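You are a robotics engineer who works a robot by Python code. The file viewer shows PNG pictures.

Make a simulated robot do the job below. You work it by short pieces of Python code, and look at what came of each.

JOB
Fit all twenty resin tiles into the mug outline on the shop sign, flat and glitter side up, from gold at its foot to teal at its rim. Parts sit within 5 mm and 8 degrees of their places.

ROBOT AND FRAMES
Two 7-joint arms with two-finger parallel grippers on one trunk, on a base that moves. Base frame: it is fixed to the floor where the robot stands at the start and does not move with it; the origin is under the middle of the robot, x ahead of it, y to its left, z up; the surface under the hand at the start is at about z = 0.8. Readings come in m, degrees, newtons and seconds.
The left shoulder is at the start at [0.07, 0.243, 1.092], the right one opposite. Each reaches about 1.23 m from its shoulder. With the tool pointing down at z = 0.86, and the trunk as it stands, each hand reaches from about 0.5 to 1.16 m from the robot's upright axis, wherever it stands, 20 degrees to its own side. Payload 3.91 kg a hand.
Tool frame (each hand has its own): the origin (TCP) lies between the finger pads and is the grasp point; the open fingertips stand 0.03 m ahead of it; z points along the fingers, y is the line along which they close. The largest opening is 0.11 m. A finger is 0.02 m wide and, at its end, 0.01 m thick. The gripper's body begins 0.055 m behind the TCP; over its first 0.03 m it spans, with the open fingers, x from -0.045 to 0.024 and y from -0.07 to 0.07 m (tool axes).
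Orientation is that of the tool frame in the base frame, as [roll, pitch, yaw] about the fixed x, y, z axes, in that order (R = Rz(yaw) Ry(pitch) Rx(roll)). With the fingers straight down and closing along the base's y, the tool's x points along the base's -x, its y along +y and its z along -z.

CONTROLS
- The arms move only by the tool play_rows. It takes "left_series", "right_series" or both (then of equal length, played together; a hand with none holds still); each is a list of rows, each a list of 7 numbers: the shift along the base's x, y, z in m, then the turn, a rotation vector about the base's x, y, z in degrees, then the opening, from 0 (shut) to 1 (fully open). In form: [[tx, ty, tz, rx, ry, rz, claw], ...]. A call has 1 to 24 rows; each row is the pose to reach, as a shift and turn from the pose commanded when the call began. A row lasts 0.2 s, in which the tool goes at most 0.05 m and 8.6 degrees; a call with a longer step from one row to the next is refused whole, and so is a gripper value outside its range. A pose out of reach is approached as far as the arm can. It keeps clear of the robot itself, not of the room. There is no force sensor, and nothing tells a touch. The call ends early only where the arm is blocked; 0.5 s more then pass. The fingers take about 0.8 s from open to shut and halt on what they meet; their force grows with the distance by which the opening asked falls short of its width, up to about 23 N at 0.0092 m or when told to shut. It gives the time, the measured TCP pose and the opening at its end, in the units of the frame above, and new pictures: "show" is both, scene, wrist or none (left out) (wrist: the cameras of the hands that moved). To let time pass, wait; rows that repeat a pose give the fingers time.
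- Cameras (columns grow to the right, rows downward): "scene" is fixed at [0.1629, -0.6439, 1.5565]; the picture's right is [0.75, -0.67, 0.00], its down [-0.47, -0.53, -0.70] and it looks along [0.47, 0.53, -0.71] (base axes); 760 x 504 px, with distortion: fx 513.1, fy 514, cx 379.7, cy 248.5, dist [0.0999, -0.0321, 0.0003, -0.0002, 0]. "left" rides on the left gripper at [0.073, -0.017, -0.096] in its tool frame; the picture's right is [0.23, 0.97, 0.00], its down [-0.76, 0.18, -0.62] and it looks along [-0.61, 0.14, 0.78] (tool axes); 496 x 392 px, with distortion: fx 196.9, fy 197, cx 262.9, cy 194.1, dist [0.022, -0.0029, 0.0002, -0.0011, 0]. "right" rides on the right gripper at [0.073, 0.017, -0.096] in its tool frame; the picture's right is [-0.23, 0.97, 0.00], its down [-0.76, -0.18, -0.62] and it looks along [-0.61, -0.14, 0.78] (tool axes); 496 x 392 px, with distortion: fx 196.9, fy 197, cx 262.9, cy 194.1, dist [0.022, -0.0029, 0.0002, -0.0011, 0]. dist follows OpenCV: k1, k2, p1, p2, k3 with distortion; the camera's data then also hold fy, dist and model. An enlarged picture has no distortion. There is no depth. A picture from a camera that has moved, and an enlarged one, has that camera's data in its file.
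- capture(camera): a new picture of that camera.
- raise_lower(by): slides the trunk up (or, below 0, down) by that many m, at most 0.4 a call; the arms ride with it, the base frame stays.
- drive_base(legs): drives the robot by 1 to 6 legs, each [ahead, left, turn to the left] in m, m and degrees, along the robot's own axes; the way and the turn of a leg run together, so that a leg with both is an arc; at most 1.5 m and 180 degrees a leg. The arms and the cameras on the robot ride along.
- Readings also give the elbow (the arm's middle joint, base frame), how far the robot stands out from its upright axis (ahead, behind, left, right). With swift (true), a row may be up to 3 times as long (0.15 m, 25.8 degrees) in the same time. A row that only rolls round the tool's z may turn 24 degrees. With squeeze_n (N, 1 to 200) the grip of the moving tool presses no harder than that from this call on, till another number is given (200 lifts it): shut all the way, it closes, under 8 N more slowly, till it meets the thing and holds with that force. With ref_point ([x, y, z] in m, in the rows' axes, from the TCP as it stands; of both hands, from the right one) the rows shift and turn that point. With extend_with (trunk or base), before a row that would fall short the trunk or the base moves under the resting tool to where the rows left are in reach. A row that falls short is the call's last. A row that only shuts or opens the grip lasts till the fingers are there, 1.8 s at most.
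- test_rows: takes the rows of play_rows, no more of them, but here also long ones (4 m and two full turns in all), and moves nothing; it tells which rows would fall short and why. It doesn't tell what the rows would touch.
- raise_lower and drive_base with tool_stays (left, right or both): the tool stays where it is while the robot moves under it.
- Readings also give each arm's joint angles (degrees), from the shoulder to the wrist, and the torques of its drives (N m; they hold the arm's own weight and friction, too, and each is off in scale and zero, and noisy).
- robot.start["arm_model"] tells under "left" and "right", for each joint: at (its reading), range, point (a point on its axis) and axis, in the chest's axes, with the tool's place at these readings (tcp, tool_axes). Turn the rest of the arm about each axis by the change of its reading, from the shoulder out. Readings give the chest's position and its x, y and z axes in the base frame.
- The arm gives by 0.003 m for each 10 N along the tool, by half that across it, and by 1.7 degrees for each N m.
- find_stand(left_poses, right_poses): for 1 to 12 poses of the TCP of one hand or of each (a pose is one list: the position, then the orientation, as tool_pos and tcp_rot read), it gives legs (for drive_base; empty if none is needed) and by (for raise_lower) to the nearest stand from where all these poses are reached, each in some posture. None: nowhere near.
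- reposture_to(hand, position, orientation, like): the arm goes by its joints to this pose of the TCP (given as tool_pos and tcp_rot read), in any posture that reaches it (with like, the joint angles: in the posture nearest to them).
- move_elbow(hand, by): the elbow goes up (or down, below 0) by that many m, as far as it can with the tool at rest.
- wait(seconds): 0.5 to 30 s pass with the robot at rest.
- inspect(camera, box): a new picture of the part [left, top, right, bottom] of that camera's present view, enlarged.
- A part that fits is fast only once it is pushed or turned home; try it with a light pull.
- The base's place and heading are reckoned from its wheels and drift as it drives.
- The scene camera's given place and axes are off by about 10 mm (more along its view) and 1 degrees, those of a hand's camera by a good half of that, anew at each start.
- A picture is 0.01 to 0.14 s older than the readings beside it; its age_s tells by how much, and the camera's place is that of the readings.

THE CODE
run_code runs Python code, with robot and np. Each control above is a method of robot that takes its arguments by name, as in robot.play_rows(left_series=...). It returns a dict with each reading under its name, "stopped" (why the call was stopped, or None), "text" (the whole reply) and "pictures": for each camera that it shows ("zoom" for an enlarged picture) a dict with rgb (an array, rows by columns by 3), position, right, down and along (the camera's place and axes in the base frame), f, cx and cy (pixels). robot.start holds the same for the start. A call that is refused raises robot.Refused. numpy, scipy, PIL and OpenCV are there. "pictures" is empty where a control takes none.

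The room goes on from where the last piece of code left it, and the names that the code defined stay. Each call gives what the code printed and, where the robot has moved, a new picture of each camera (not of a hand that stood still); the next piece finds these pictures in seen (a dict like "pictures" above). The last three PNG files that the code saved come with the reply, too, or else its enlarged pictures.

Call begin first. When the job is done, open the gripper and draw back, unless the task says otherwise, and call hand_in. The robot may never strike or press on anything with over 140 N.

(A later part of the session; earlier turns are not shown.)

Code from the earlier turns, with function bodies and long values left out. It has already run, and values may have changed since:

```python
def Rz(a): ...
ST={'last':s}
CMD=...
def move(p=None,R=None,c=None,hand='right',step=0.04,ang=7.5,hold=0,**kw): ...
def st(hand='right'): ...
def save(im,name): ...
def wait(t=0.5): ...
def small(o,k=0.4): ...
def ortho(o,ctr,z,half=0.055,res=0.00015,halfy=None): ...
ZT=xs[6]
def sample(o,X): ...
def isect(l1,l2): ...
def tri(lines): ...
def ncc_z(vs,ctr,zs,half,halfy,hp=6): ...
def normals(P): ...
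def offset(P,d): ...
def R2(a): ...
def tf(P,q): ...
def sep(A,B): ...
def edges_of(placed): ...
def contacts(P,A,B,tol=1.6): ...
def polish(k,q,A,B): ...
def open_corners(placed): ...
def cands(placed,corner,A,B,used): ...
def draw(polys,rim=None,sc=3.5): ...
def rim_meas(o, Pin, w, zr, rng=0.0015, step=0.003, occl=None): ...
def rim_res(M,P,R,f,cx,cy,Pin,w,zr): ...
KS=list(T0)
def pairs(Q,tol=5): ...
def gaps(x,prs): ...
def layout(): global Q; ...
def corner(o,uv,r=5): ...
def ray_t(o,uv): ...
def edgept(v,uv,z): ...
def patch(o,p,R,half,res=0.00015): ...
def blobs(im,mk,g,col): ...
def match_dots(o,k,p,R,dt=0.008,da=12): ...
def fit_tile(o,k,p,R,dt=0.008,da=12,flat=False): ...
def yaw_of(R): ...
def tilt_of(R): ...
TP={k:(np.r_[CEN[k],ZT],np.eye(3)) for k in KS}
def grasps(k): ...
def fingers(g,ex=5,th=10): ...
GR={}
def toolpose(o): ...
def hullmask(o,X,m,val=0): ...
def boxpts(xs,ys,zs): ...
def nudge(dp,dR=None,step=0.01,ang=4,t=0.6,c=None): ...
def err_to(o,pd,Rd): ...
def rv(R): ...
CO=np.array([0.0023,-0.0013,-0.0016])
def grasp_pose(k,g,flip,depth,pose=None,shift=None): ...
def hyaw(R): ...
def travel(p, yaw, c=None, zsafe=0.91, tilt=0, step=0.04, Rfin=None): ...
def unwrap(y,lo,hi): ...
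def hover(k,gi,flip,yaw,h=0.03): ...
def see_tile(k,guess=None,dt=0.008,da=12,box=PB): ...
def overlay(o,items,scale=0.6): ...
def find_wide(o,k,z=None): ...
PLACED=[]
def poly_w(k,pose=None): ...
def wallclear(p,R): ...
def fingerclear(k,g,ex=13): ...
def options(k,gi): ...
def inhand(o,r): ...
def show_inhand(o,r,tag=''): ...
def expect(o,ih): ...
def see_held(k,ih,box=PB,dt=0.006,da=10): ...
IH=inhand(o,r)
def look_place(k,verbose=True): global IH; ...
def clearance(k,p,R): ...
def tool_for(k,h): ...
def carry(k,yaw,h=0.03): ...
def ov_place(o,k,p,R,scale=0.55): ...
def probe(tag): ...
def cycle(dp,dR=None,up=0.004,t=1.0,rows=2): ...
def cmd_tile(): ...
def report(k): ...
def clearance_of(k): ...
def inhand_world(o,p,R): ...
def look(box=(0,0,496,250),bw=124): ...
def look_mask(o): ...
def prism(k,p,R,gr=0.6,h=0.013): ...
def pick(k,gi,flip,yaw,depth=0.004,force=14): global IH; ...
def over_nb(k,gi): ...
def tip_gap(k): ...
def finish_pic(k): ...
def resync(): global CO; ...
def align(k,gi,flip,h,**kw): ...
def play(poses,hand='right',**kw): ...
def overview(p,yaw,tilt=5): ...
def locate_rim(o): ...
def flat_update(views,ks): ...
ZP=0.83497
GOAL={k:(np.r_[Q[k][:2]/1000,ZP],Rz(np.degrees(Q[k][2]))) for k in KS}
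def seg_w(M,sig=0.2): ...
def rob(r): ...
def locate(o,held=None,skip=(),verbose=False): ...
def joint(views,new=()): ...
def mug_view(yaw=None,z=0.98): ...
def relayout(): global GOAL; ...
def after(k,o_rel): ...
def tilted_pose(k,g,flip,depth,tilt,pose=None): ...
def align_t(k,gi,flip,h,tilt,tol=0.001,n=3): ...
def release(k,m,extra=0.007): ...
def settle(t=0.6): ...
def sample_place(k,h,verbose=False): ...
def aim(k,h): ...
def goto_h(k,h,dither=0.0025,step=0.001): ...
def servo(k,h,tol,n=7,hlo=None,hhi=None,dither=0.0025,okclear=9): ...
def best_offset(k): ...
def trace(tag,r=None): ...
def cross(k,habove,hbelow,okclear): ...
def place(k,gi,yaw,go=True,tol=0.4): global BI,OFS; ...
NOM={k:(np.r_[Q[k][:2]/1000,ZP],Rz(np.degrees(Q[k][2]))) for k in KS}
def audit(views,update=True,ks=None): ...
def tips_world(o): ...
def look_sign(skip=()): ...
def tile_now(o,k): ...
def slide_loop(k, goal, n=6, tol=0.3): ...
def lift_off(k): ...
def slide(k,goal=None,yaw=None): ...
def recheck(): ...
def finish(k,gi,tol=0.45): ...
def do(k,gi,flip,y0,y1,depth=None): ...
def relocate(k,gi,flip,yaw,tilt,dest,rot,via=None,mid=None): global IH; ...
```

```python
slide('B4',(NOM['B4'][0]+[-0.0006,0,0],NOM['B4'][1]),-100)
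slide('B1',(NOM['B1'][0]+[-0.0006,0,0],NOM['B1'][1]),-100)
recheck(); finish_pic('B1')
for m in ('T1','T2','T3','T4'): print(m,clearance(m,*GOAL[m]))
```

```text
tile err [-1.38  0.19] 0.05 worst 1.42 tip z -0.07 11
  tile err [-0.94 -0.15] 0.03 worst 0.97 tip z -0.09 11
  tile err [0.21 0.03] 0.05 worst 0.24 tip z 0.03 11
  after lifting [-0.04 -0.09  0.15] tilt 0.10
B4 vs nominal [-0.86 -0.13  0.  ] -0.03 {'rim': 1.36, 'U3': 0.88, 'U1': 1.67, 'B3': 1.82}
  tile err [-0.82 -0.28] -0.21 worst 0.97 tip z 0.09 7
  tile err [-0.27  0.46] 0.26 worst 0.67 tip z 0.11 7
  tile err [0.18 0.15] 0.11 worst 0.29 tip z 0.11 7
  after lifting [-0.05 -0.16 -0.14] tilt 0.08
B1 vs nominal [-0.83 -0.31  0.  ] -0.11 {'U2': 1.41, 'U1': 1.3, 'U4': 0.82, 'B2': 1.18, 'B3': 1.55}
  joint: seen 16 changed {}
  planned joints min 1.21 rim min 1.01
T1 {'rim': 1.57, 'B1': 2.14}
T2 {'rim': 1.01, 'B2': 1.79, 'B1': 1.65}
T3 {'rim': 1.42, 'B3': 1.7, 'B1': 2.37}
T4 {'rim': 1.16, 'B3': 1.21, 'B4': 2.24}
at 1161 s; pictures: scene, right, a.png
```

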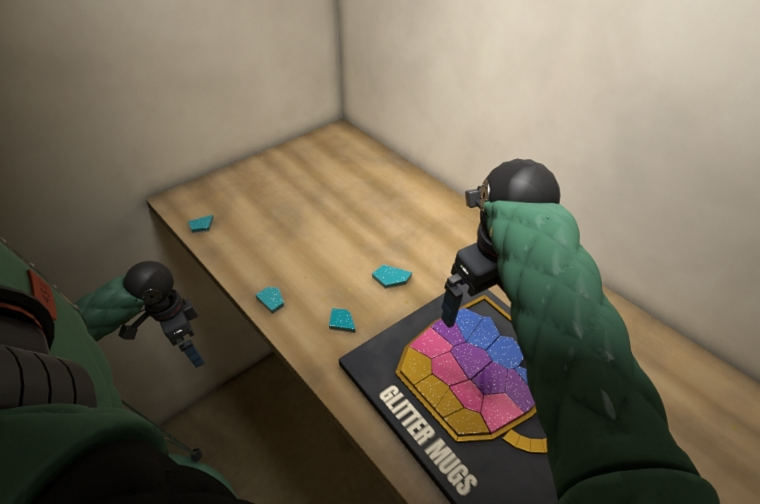

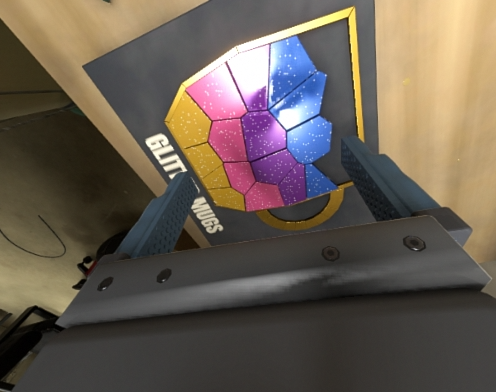

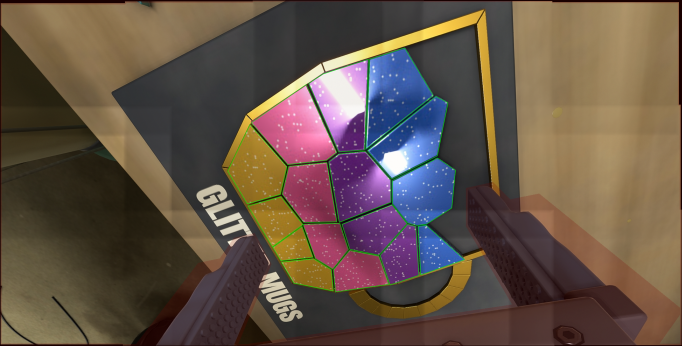

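```python
def foot_clear(k,gi):
    g=dict(GR[k][gi]); t=np.array([-g['n'][1],g['n'][0]]); g['c']=g['c']+np.clip(g['off'],-2,2)*t
    p,R=GOAL[k]; fs=[F@R[:2,:2].T+p[:2]*1000 for F in fingers(g,4)]
    return sorted((round(float(min(sep(F,poly_w(m)) for F in fs)),1),m) for m in PLACED)[:3]
def over_nb(k,gi): return [m for d,m in foot_clear(k,gi) if d<1.5]
print(foot_clear('T4',1))
do('T4',1,0,-229,-7)
```

```text
[(-0.9, 'B3'), (9.5, 'B4'), (26.2, 'B1')]
t 1166.1 pos [ 0.5081 -0.1715  0.8734] rot [-179.9, -0.1, -48.9] w 0.0651 err [0.1904 0.0563 0.2786] [-0.01 -0.14  0.19] q [114.0, 49.6, -121.6, 138.4, -89.5, 70.2, 133.4] elb [0.4184, -0.6342, 1.2373] chest [0.0046, -0.0025, 1.1001] base [-0.0016, -0.0025, 0.1]
 align 1 n 23 0.07 tile-map [-0.2  0.4  1.3] tilt 0.06 err [ 0.78  0.1  -0.16] [-0.03  0.04  0.28]
 align 1 n 23 0.06 tile-map [ 0.  -0.2  0.1] tilt 0.09 err [-0.14  0.15 -0.11] [-0.26  0.02 -0.22]
 shut n 23 e 0.09 in tool [ 3.78  1.67 26.4 ] depth 2.80 yaw -48.92 tilt xy [-0.09 -0.13] w 0.0402
 lifted n 23 e 0.09 in tool [ 3.76  1.67 26.44] depth 2.76 yaw -48.92 tilt xy [-0.08 -0.11] w 0.0402
  entry offset [-0.1  0. ] {'rim': 1.26, 'B3': 1.14, 'B4': 2.15}
t 1183.5 pos [ 0.71   -0.3365  0.8913] rot [-179.6, 0.1, 173.5] w 0.0402 err [ 0.0861 -0.444  -0.1188] [-0.29  0.02 -0.1 ] q [109.3, 58.8, -115.8, 112.5, -84.8, 78.1, -122.5] elb [0.3678, -0.6869, 1.1866] chest [0.0052, -0.0026, 1.0989] base [-0.0016, -0.0025, 0.1]
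   rim 86 segs 067 res 0.06 | tiles U3:0.1 U2:0.1 U1:0.1 U4:0.1 B2:0.1 B3:0.1 B4:0.1 B1:0.1 | corr [0.  0.9 0.2]
   h 30.4 off -0.46 0.22 rot -0.2 0.1 -0.1 worst 0.55 clear 0.97 
   h 17.7 off 0.37 -0.45 rot -0.2 -0.0 -0.1 worst 0.63 clear 0.90 
   h 14.8 off 0.22 -0.44 rot 0.2 0.4 0.4 worst 0.62 clear 0.87 
   h 14.5 off 0.01 0.20 rot 0.3 -0.2 -0.1 worst 0.26 clear 1.04 
   h 11.1 off 0.05 0.12 rot 0.3 -0.2 -0.1 worst 0.20 clear 1.10 
  tips 2.99 below top; over ['B3'] release height 3.7
   h 7.2 off -0.20 0.39 rot -0.0 0.2 -0.1 worst 0.48 clear 0.88 
   h 6.9 off 0.14 -0.08 rot -0.0 0.2 -0.1 worst 0.21 clear 1.16 
   h 5.2 off -0.17 0.14 rot -0.0 0.2 -0.1 worst 0.27 clear 1.11 
   h 4.1 off 0.13 -0.34 rot -0.0 0.2 -0.1 worst 0.42 clear 1.04 
   h 4.2 off -0.27 0.19 rot 0.1 -0.1 0.2 worst 0.42 clear 1.15 
  released: n 24 moved [ 0.5  -0.46 -0.2 ] turn -0.20 tilt 0.02
  joint: seen 17 changed {}
T4 lies off [ 0.16 -0.25  0.  ] turn 0.01 tilt 0.00
  clear {'rim': 0.99, 'B3': 1.17, 'B4': 2.34}
  planned joints min 1.63 rim min 1.00
at 1211 s; pictures: scene, right, a.png
```

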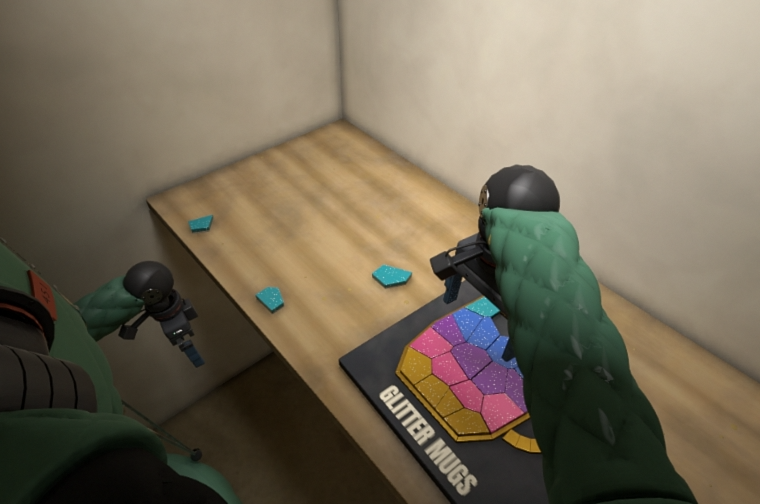

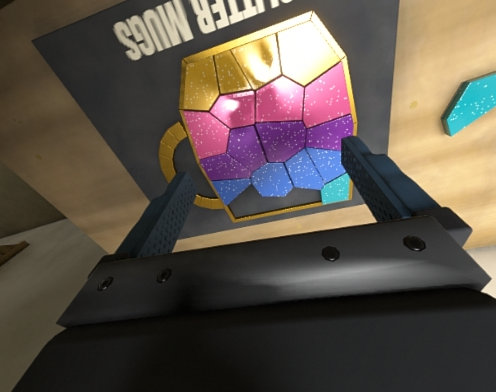

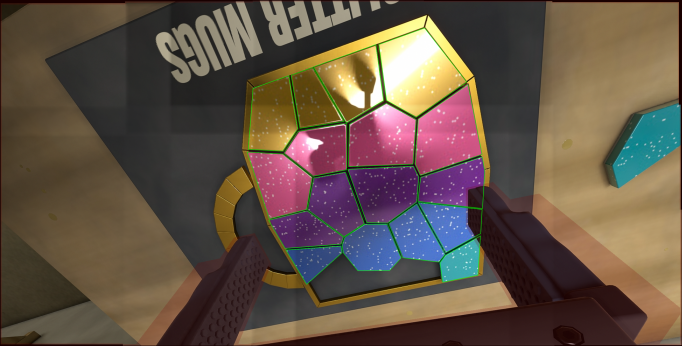

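```python
do('T2',1,1,-241,-64)
```

```text
t 1219.5 pos [ 0.6431 -0.1558  0.8742] rot [179.9, 0.0, -60.5] w 0.0753 err [-1.3552  0.6751  1.0786] [-0.05  0.09  0.24] q [113.8, 42.5, -122.6, 121.2, -82.9, 67.8, 132.9] elb [0.4616, -0.5833, 1.2529] chest [0.0059, -0.0019, 1.1002] base [-0.0016, -0.0025, 0.1]
 align 1 n 33 0.06 tile-map [ 0.7  0.4 -1.2] tilt 0.07 err [-0.6   0.28  0.56] [ 0.18 -0.02 -0.18]
 align 1 n 33 0.06 tile-map [-0.3 -1.   1.2] tilt 0.09 err [-0.32  0.2   0.34] [ 0.04 -0.15  0.34]
 shut n 33 e 0.06 in tool [ 0.55 -4.34 25.91] depth 3.29 yaw -61.02 tilt xy [0.11 0.03] w 0.0492
 lifted n 33 e 0.07 in tool [ 0.55 -4.35 25.92] depth 3.28 yaw -61.02 tilt xy [0.12 0.04] w 0.0492
  entry offset [-0.4  0.3] {'rim': 1.36, 'B2': 1.55, 'B1': 1.24}
t 1236.2 pos [ 0.6947 -0.4722  0.8879] rot [-179.6, -0.1, 115.7] w 0.0492 err [-0.2284 -0.581  -2.9932] [-0.2   0.39  0.09] q [113.5, 69.4, -120.6, 109.5, -85.2, 79.6, -78.3] elb [0.279, -0.7361, 1.1729] chest [0.0052, -0.0031, 1.1028] base [-0.0016, -0.0025, 0.1]
   rim 64 segs 67 res 0.13 | tiles G1:0.1 P3:0.1 P1:0.1 U2:0.1 U1:0.1 U4:0.1 B2:0.1 B1:0.1 | corr [-1.8  0.3  0.6]
   h 29.2 off 0.17 -0.52 rot -0.2 0.4 0.1 worst 0.59 clear 0.88 
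   h 17.9 off -0.28 0.58 rot 0.2 -0.4 0.1 worst 0.69 clear 0.61 
   h 15.3 off -0.00 0.06 rot 0.2 -0.4 0.1 worst 0.10 clear 1.19 
   h 11.2 off 0.83 -0.76 rot 0.2 -0.4 0.1 worst 1.17 clear 0.50 
  tips 3.38 below top; over ['B2'] release height 4.1
   h 6.9 off 0.34 -0.37 rot 0.2 0.4 0.1 worst 0.54 clear 1.01 
   h 7.2 off 0.27 -0.25 rot -0.1 0.1 -0.4 worst 0.58 clear 0.92 
   h 7.1 off 0.04 -0.26 rot 0.0 0.1 0.0 worst 0.29 clear 1.12 
   h 5.0 off -0.20 -0.13 rot 0.0 0.1 0.0 worst 0.27 clear 1.26 
   h 4.5 off -0.56 0.73 rot -0.0 0.1 0.1 worst 0.94 clear 0.79 
   h 4.4 off 0.01 0.13 rot 0.0 0.1 0.0 worst 0.14 clear 0.98 
  released: n 33 moved [-0.14  0.24 -0.06] turn -0.57 tilt 0.05
  joint: seen 18 changed {'B1': 0.14}
T2 lies off [-0.14  0.41  0.  ] turn -0.52 tilt 0.00
  clear {'rim': 1.25, 'B2': 1.73, 'B1': 1.09}
  planned joints min 1.72 rim min 1.41
at 1266 s; pictures: scene, right, a.png
```

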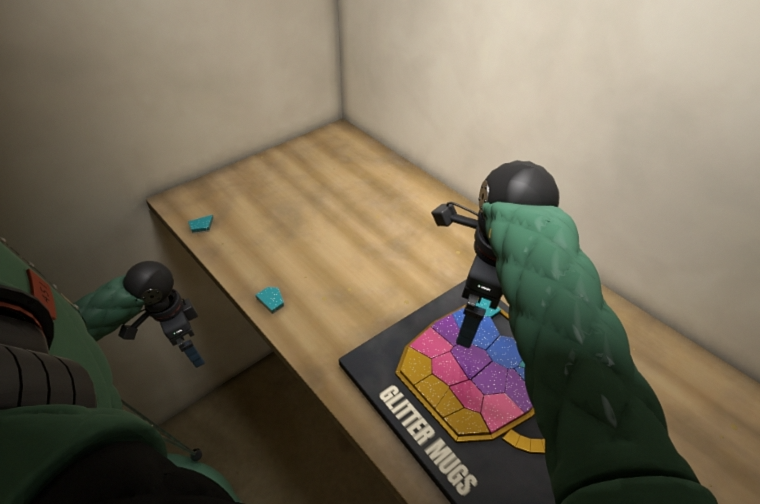

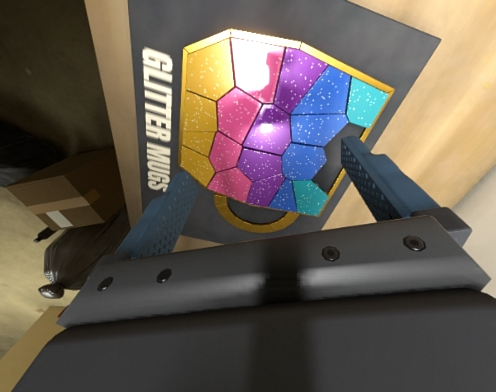

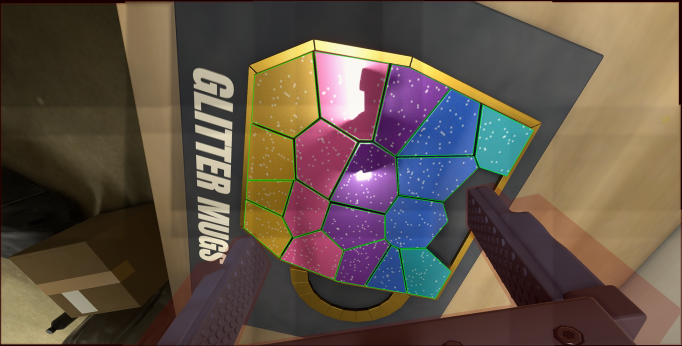

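```python
do('T1',0,1,49,-30)
print(clearance('T3',*GOAL['T3']))
```

```text
t 1271.1 pos [0.4424 0.222  0.8748] rot [-179.7, -0.3, -130.8] w 0.0709 err [-0.433  -0.6116  1.6786] [-0.42 -0.03 -0.03] q [104.0, 2.0, -104.3, 118.9, -84.2, 71.8, -115.0] elb [0.5981, -0.2267, 1.2219] chest [0.0048, 0.0012, 1.1002] base [-0.0016, -0.0025, 0.1]
 align 1 n 17 0.07 tile-map [ 0.1  0.5 -0.2] tilt 0.1 err [ 0.12  0.29 -0.25] [0.43 0.08 0.02]
 align 1 n 17 0.07 tile-map [-0.1 -0.4  0.1] tilt 0.1 err [-0.18  0.16  0.4 ] [0.5  0.03 0.01]
 shut n 17 e 0.08 in tool [ 1.24 -3.93 26.2 ] depth 3.00 yaw -130.72 tilt xy [ 0.17 -0.38] w 0.0459
 lifted n 17 e 0.08 in tool [ 1.22 -3.94 26.23] depth 2.97 yaw -130.71 tilt xy [ 0.19 -0.36] w 0.0459
  entry offset [-0.4  0.2] {'rim': 1.91, 'B1': 1.73, 'T2': 1.81}
t 1288.0 pos [ 0.7079 -0.4297  0.8912] rot [-179.7, -0.3, 149.4] w 0.0459 err [-0.1928 -1.1409  0.0262] [ 0.11  0.07 -0.14] q [111.0, 65.7, -118.2, 109.6, -84.9, 79.2, -108.1] elb [0.3137, -0.7222, 1.1785] chest [0.0042, -0.0029, 1.1049] base [-0.0016, -0.0025, 0.1]
   rim 50 segs 07 res 0.08 | tiles P3:0.1 U2:0.1 U4:0.1 B2:0.1 B3:0.1 B1:0.1 T4:0.1 T2:0.1 | corr [-0.1  0.   0.1]
   h 29.4 off 0.22 -0.84 rot -0.1 0.2 -0.1 worst 0.92 clear 1.23 
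   h 17.6 off -0.48 0.29 rot -0.1 0.2 -0.1 worst 0.61 clear 1.23 
   h 15.2 off -0.20 -0.07 rot -0.0 0.2 0.4 worst 0.37 clear 1.45 
   h 11.4 off -0.17 0.42 rot -0.0 0.2 0.4 worst 0.59 clear 1.33 
  tips 3.10 below top; over ['T2'] release height 3.8
   h 7.3 off -0.10 0.26 rot -0.3 -0.1 -0.2 worst 0.34 clear 1.60 
   h 4.3 off -0.13 0.04 rot -0.3 -0.1 -0.2 worst 0.21 clear 1.64 
   h 4.5 off -0.08 -0.29 rot 0.1 -0.4 -0.2 worst 0.36 clear 1.49 
  released: n 17 moved [ 0.08 -0.14  0.08] turn 0.07 tilt 0.13
  joint: seen 19 changed {}
T1 lies off [ 0.03 -0.45  0.  ] turn -0.07 tilt 0.00
  clear {'rim': 1.41, 'B1': 2.38, 'T2': 1.48}
  planned joints min 1.77 rim min 1.43
{'rim': 1.43, 'B3': 1.78, 'B1': 2.24, 'T4': 2.36, 'T1': 2.07}
at 1310 s; pictures: scene, right, a.png
```

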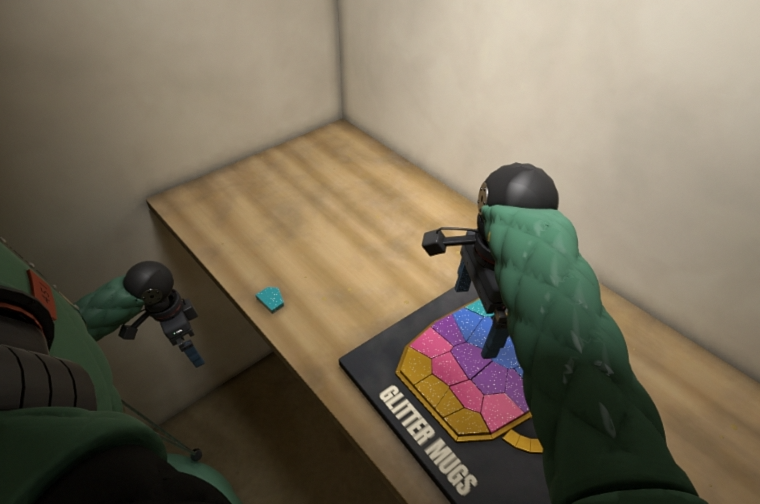

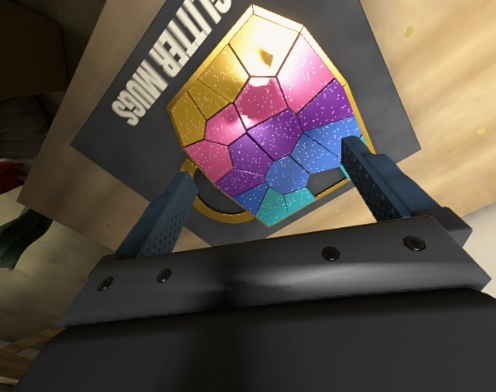

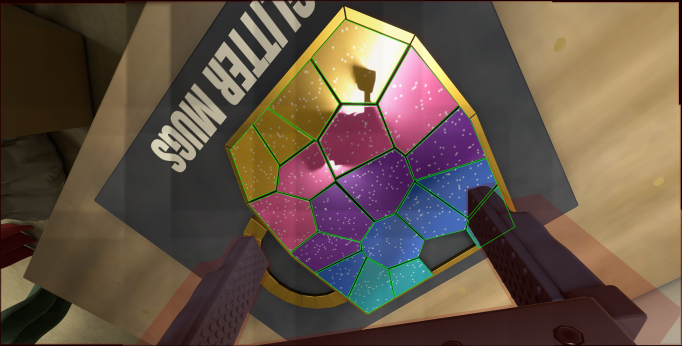

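```python
do('T3',1,0,-177,-4)
```

```text
t 1315.5 pos [ 0.4426 -0.052   0.874 ] rot [-179.7, -0.1, 3.4] w 0.0762 err [0.3216 0.1526 0.8786] [ 0.31 -0.08  0.17] q [113.6, 31.8, -118.3, 141.5, -89.2, 65.1, 101.2] elb [0.5145, -0.4965, 1.2747] chest [0.0054, -0.0011, 1.0998] base [-0.0016, -0.0025, 0.1]
 align 1 n 28 0.07 tile-map [ 0.4 -0.7  0.6] tilt 0.21 err [-0.09  1.41  0.73] [-0.19  0.08  0.29]
 align 1 n 28 0.09 tile-map [ 0.7  0.1 -0. ] tilt 0.11 err [-0.45 -0.36 -0.37] [-0.23 -0.06 -0.28]
 shut n 28 e 0.08 in tool [-0.09 -1.   26.98] depth 2.22 yaw 3.16 tilt xy [-0.03 -0.01] w 0.0505
 lifted n 28 e 0.08 in tool [-0.11 -1.   27.02] depth 2.18 yaw 3.16 tilt xy [-0.03  0.01] w 0.0505
  entry offset [-0.4 -0.4] {'rim': 1.8, 'B3': 1.6, 'B1': 1.68, 'T4': 2.79, 'T1': 1.65}
t 1331.9 pos [ 0.7055 -0.3829  0.8912] rot [-179.8, 0.0, 176.1] w 0.0505 err [-0.6343 -0.045  -0.793 ] [-0.21  0.04 -0.21] q [111.9, 62.4, -119.2, 111.8, -84.7, 77.5, -129.7] elb [0.3354, -0.7053, 1.1913] chest [0.0045, -0.0035, 1.1035] base [-0.0016, -0.0025, 0.1]
   rim 58 segs 07 res 0.15 | tiles P3:0.1 U3:0.2 U2:0.1 U1:0.1 U4:0.1 B2:0.1 B3:0.1 B4:0.1 B1:0.1 T4:0.1 T2:0.1 T1:0.1 | corr [-0.5 -0.3  0.5]
   h 30.6 off -0.47 0.55 rot -0.2 -0.1 -0.2 worst 0.83 clear 1.01 
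   h 17.0 off 0.03 -0.14 rot 0.1 0.3 0.3 worst 0.25 clear 1.46 
   h 14.2 off 0.43 -0.58 rot 0.1 0.3 0.3 worst 0.83 clear 1.05 
   h 14.4 off 0.07 -0.37 rot -0.1 0.0 0.3 worst 0.49 clear 1.23 
   h 14.1 off -0.52 -0.03 rot -0.1 0.0 -0.2 worst 0.62 clear 1.20 
   h 14.4 off -0.14 -0.46 rot -0.1 0.0 -0.2 worst 0.56 clear 1.22 
   h 11.3 off 0.43 -0.58 rot -0.1 0.0 -0.2 worst 0.84 clear 1.13 
  tips 2.26 below top; over ['T1', 'T4', 'B3'] release height 3.0
   h 6.9 off 0.56 0.25 rot 0.3 -0.2 0.3 worst 0.75 clear 1.38 
   h 7.1 off 0.39 0.21 rot 0.3 -0.2 0.3 worst 0.58 clear 1.55 
   h 7.3 off 0.42 0.13 rot 0.0 0.2 -0.2 worst 0.55 clear 1.29 
   h 6.9 off -0.38 0.26 rot -0.3 -0.1 -0.2 worst 0.56 clear 1.22 
   h 5.1 off -0.49 0.29 rot -0.3 -0.1 -0.2 worst 0.67 clear 1.11 
   h 3.4 off 0.01 -0.41 rot -0.2 -0.0 0.1 worst 0.46 clear 1.44 
   h 3.6 off 0.08 0.03 rot -0.2 -0.0 0.1 worst 0.14 clear 1.40 
  released: n 28 moved [-0.12 -0.13 -0.09] turn 0.84 tilt 0.12
  joint: seen 20 changed {'U4': 0.17, 'B1': 0.45, 'T1': 0.14}
T3 lies off [-0.08 -0.11  0.  ] turn 0.99 tilt 0.00
  clear {'rim': 1.41, 'B3': 1.42, 'B1': 2.49, 'T4': 2.19, 'T1': 1.88}
at 1369 s; pictures: scene, right, a.png
```

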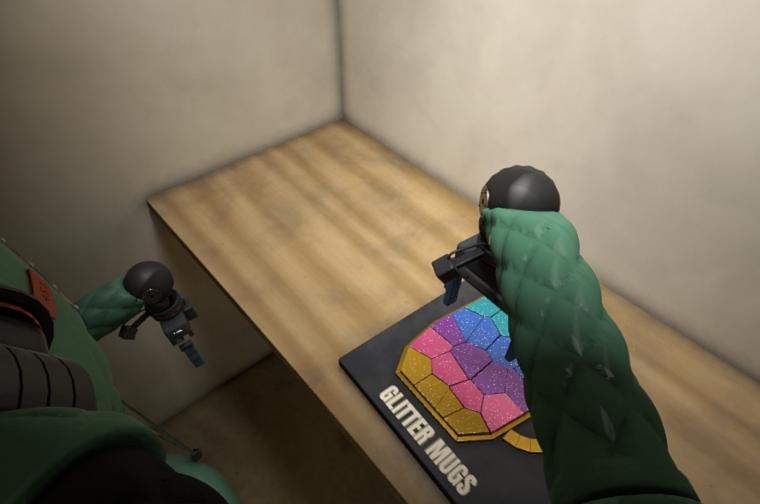

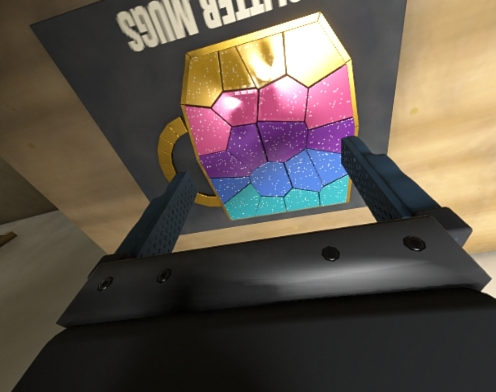

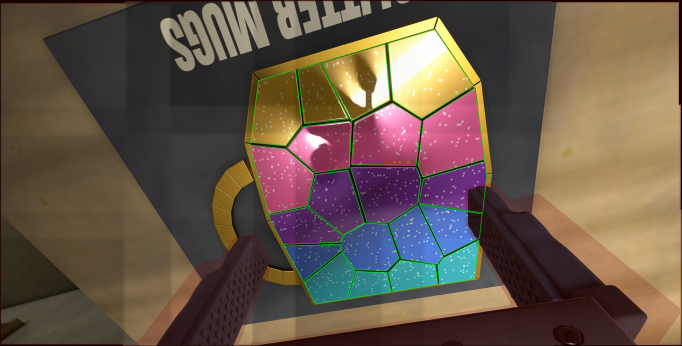

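```python
vs=[mug_view(y) for y in (0,-90,-180)]
audit(vs,ks=sorted(KS,key=lambda k:'GPUBT'.index(k[0])))
t=ortho(vs[1],(0.60,-0.42),ZP,half=0.155,halfy=0.17,res=0.00036)
travel([0.60,-0.40,1.02],-30,c=1.0)
travel([0.62,0.0,1.06],0,c=1.0); wait(2); st()
z=robot.inspect(camera='scene',box=[330,265,670,504])['pictures']['zoom']
save(t['rgb'],'a.png'); save(z,'b.png')
```

```text
G1 3 off -0.41 0.68 z -0.04 turn 0.12 tilt 0.10 chg 0.05 sd 0.07
G2 3 off -0.07 -0.38 z -0.03 turn 0.19 tilt 0.17 chg 0.02 sd 0.05
G3 3 off -0.05 0.52 z -0.00 turn -0.12 tilt 0.16 chg 0.02 sd 0.04
G4 3 off -0.50 -0.66 z 0.21 turn 0.16 tilt 0.39 chg 0.05 sd 0.05
P1 3 off -0.08 -0.25 z -0.06 turn 0.37 tilt 0.16 chg 0.04 sd 0.05
P2 3 off -0.15 0.07 z 0.03 turn -0.22 tilt 0.08 chg 0.01 sd 0.02
P3 3 off -0.11 0.22 z 0.11 turn 0.25 tilt 0.06 chg 0.04 sd 0.03
P4 3 off -0.10 0.21 z -0.03 turn 0.50 tilt 0.16 chg 0.04 sd 0.02
U1 3 off 0.09 0.32 z -0.00 turn 0.16 tilt 0.05 chg 0.04 sd 0.02
U2 3 off -0.64 0.20 z -0.04 turn 0.27 tilt 0.07 chg 0.03 sd 0.06
U3 3 off -0.03 0.04 z -0.22 turn -0.14 tilt 0.18 chg 0.10 sd 0.07
U4 3 off -0.23 -0.45 z 0.12 turn -0.06 tilt 0.10 chg 0.03 sd 0.05
B1 3 off -1.19 -0.44 z -0.04 turn -0.48 tilt 0.12 chg 0.01 sd 0.02
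B2 3 off -0.41 0.44 z 0.37 turn 0.09 tilt 0.20 chg 0.15 sd 0.11
B3 3 off -0.13 -0.09 z 0.04 turn -0.01 tilt 0.05 chg 0.02 sd 0.02
B4 3 off -0.98 -0.24 z 0.18 turn -0.01 tilt 0.18 chg 0.04 sd 0.09
T1 2 off -0.27 -0.54 z 0.10 turn -0.22 tilt 2.58 chg 0.02 sd 0.02
T2 3 off -0.33 0.31 z 0.03 turn -0.39 tilt 0.10 chg 0.02 sd 0.03
T3 3 off -0.32 -0.54 z 0.02 turn 0.99 tilt 0.23 chg 0.00 sd 0.02
T4 3 off -0.13 -0.25 z 0.02 turn 0.24 tilt 0.10 chg 0.02 sd 0.01
t 1389.8 pos [ 0.619  -0.0007  1.0597] rot [-179.9, -0.1, -180.0] w 0.1097 err [-1.  -0.7 -0.3] [-0.1  0.1  0. ] q [119.3, 29.9, -105.4, 116.2, -67.4, 79.5, -99.3] elb [0.5021, -0.4761, 1.329] chest [0.0068, -0.0009, 1.1006] base [-0.0016, -0.0025, 0.1]
at 1390 s; pictures: scene, right, a.png, b.png
```

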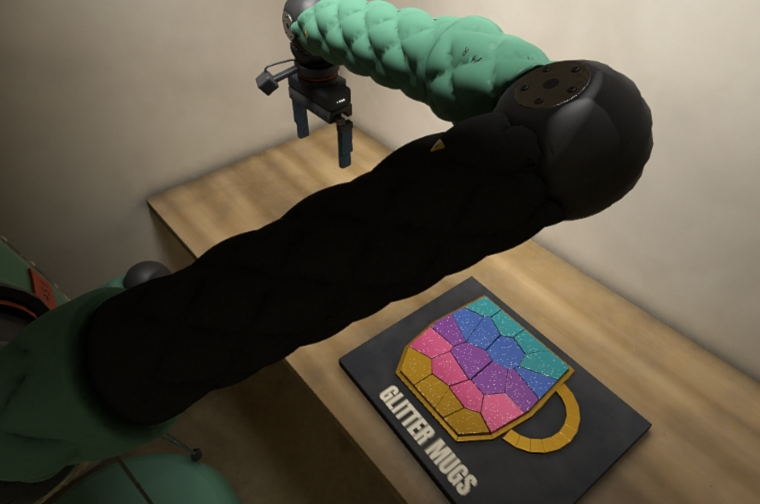

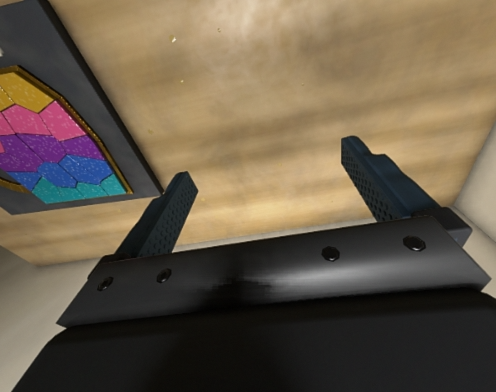

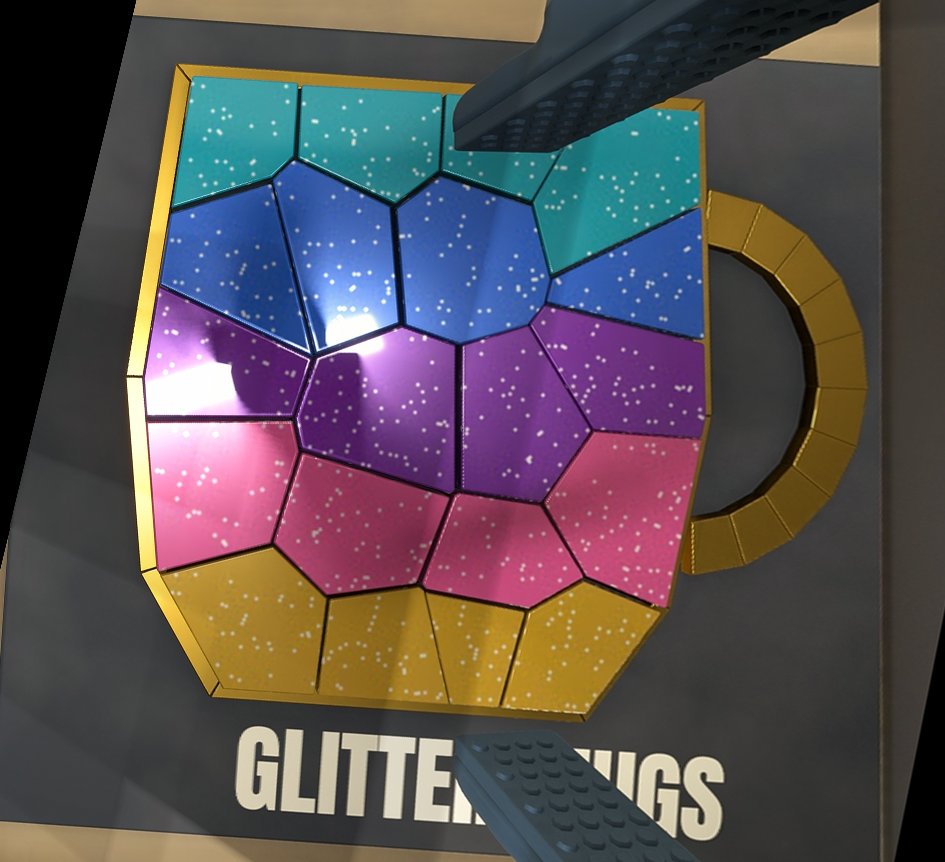

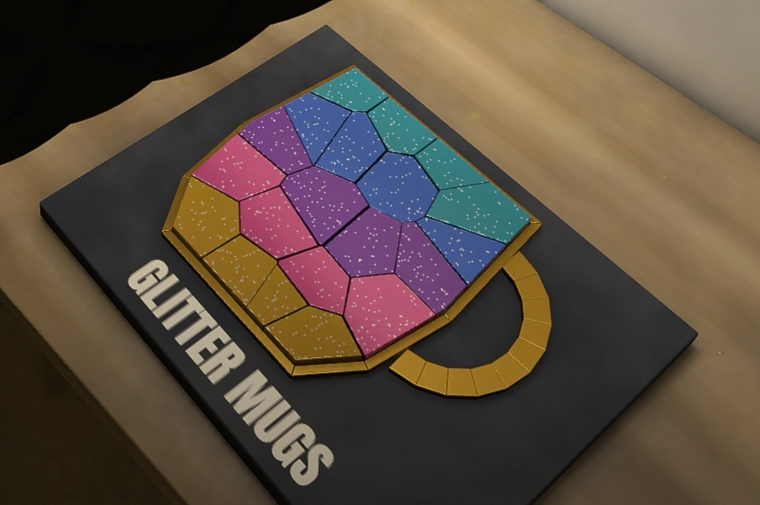

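```python
for o in vs:
    r=fit_tile(o,'T1',*TP['T1'],0.004,4); print('far',r and (r['n'],round(r['e'],2),round(tilt_of(r['R']),2)))
for y in (0,-90):
    travel(np.r_[TP['T1'][0][:2],0.90],y,c=1.0,zsafe=0.93); settle(0.6)
    o=look_sign(skip=('T1',)); r=fit_tile(o,'T1',*TP['T1'],0.004,4)
    print('close',r['n'],round(r['e'],2),((r['p']-NOM['T1'][0])*1000).round(2),'turn %.2f tilt %.2f'%(yaw_of(r['R']@NOM['T1'][1].T),tilt_of(r['R'])))
travel([0.66,-0.40,1.02],-45,c=1.0)
travel([0.55,0.0,1.06],0,c=1.0); wait(2); st()
z=robot.inspect(camera='scene',box=[330,265,670,504])['pictures']['zoom']; save(z,'b.png')
```

```text
far (17, np.float64(0.03), np.float64(0.08))
far None
far (16, np.float64(0.08), np.float64(5.37))
close 17 0.05 [-0.27 -0.54 -0.07] turn -0.23 tilt 0.11
close 17 0.04 [-0.29 -0.6  -0.14] turn -0.23 tilt 0.05
t 1407.6 pos [0.5486 0.0001 1.0596] rot [179.9, -0.1, 180.0] w 0.1097 err [-1.4  0.1 -0.4] [ 0.1  0.1 -0. ] q [119.1, 31.3, -102.1, 124.2, -67.4, 79.6, -91.9] elb [0.4958, -0.4898, 1.331] chest [0.0059, -0.0002, 1.1017] base [-0.0016, -0.0025, 0.1]
at 1408 s; pictures: scene, right, b.png
```

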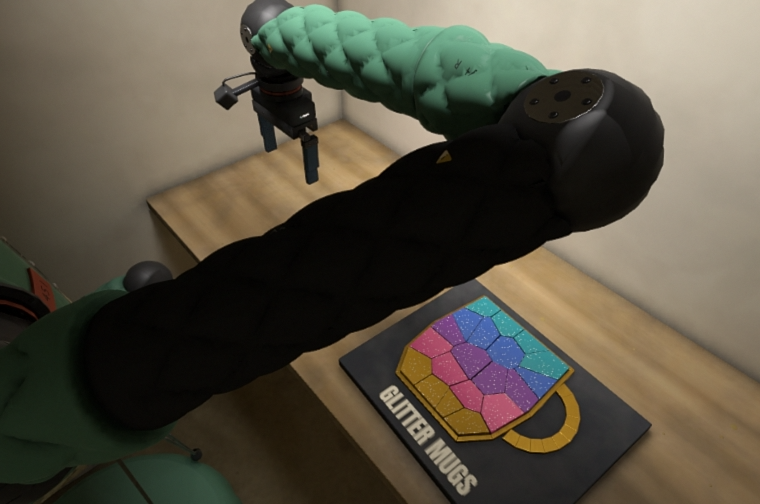

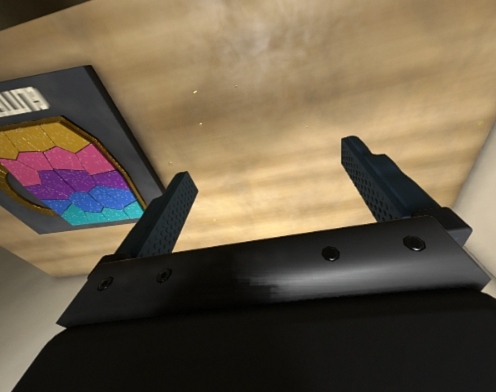

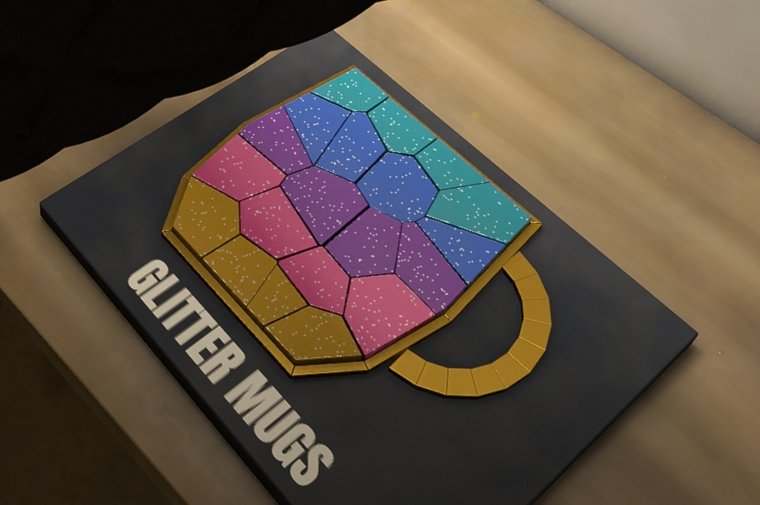

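Request:
hand_in()

```text
Handed in.
```

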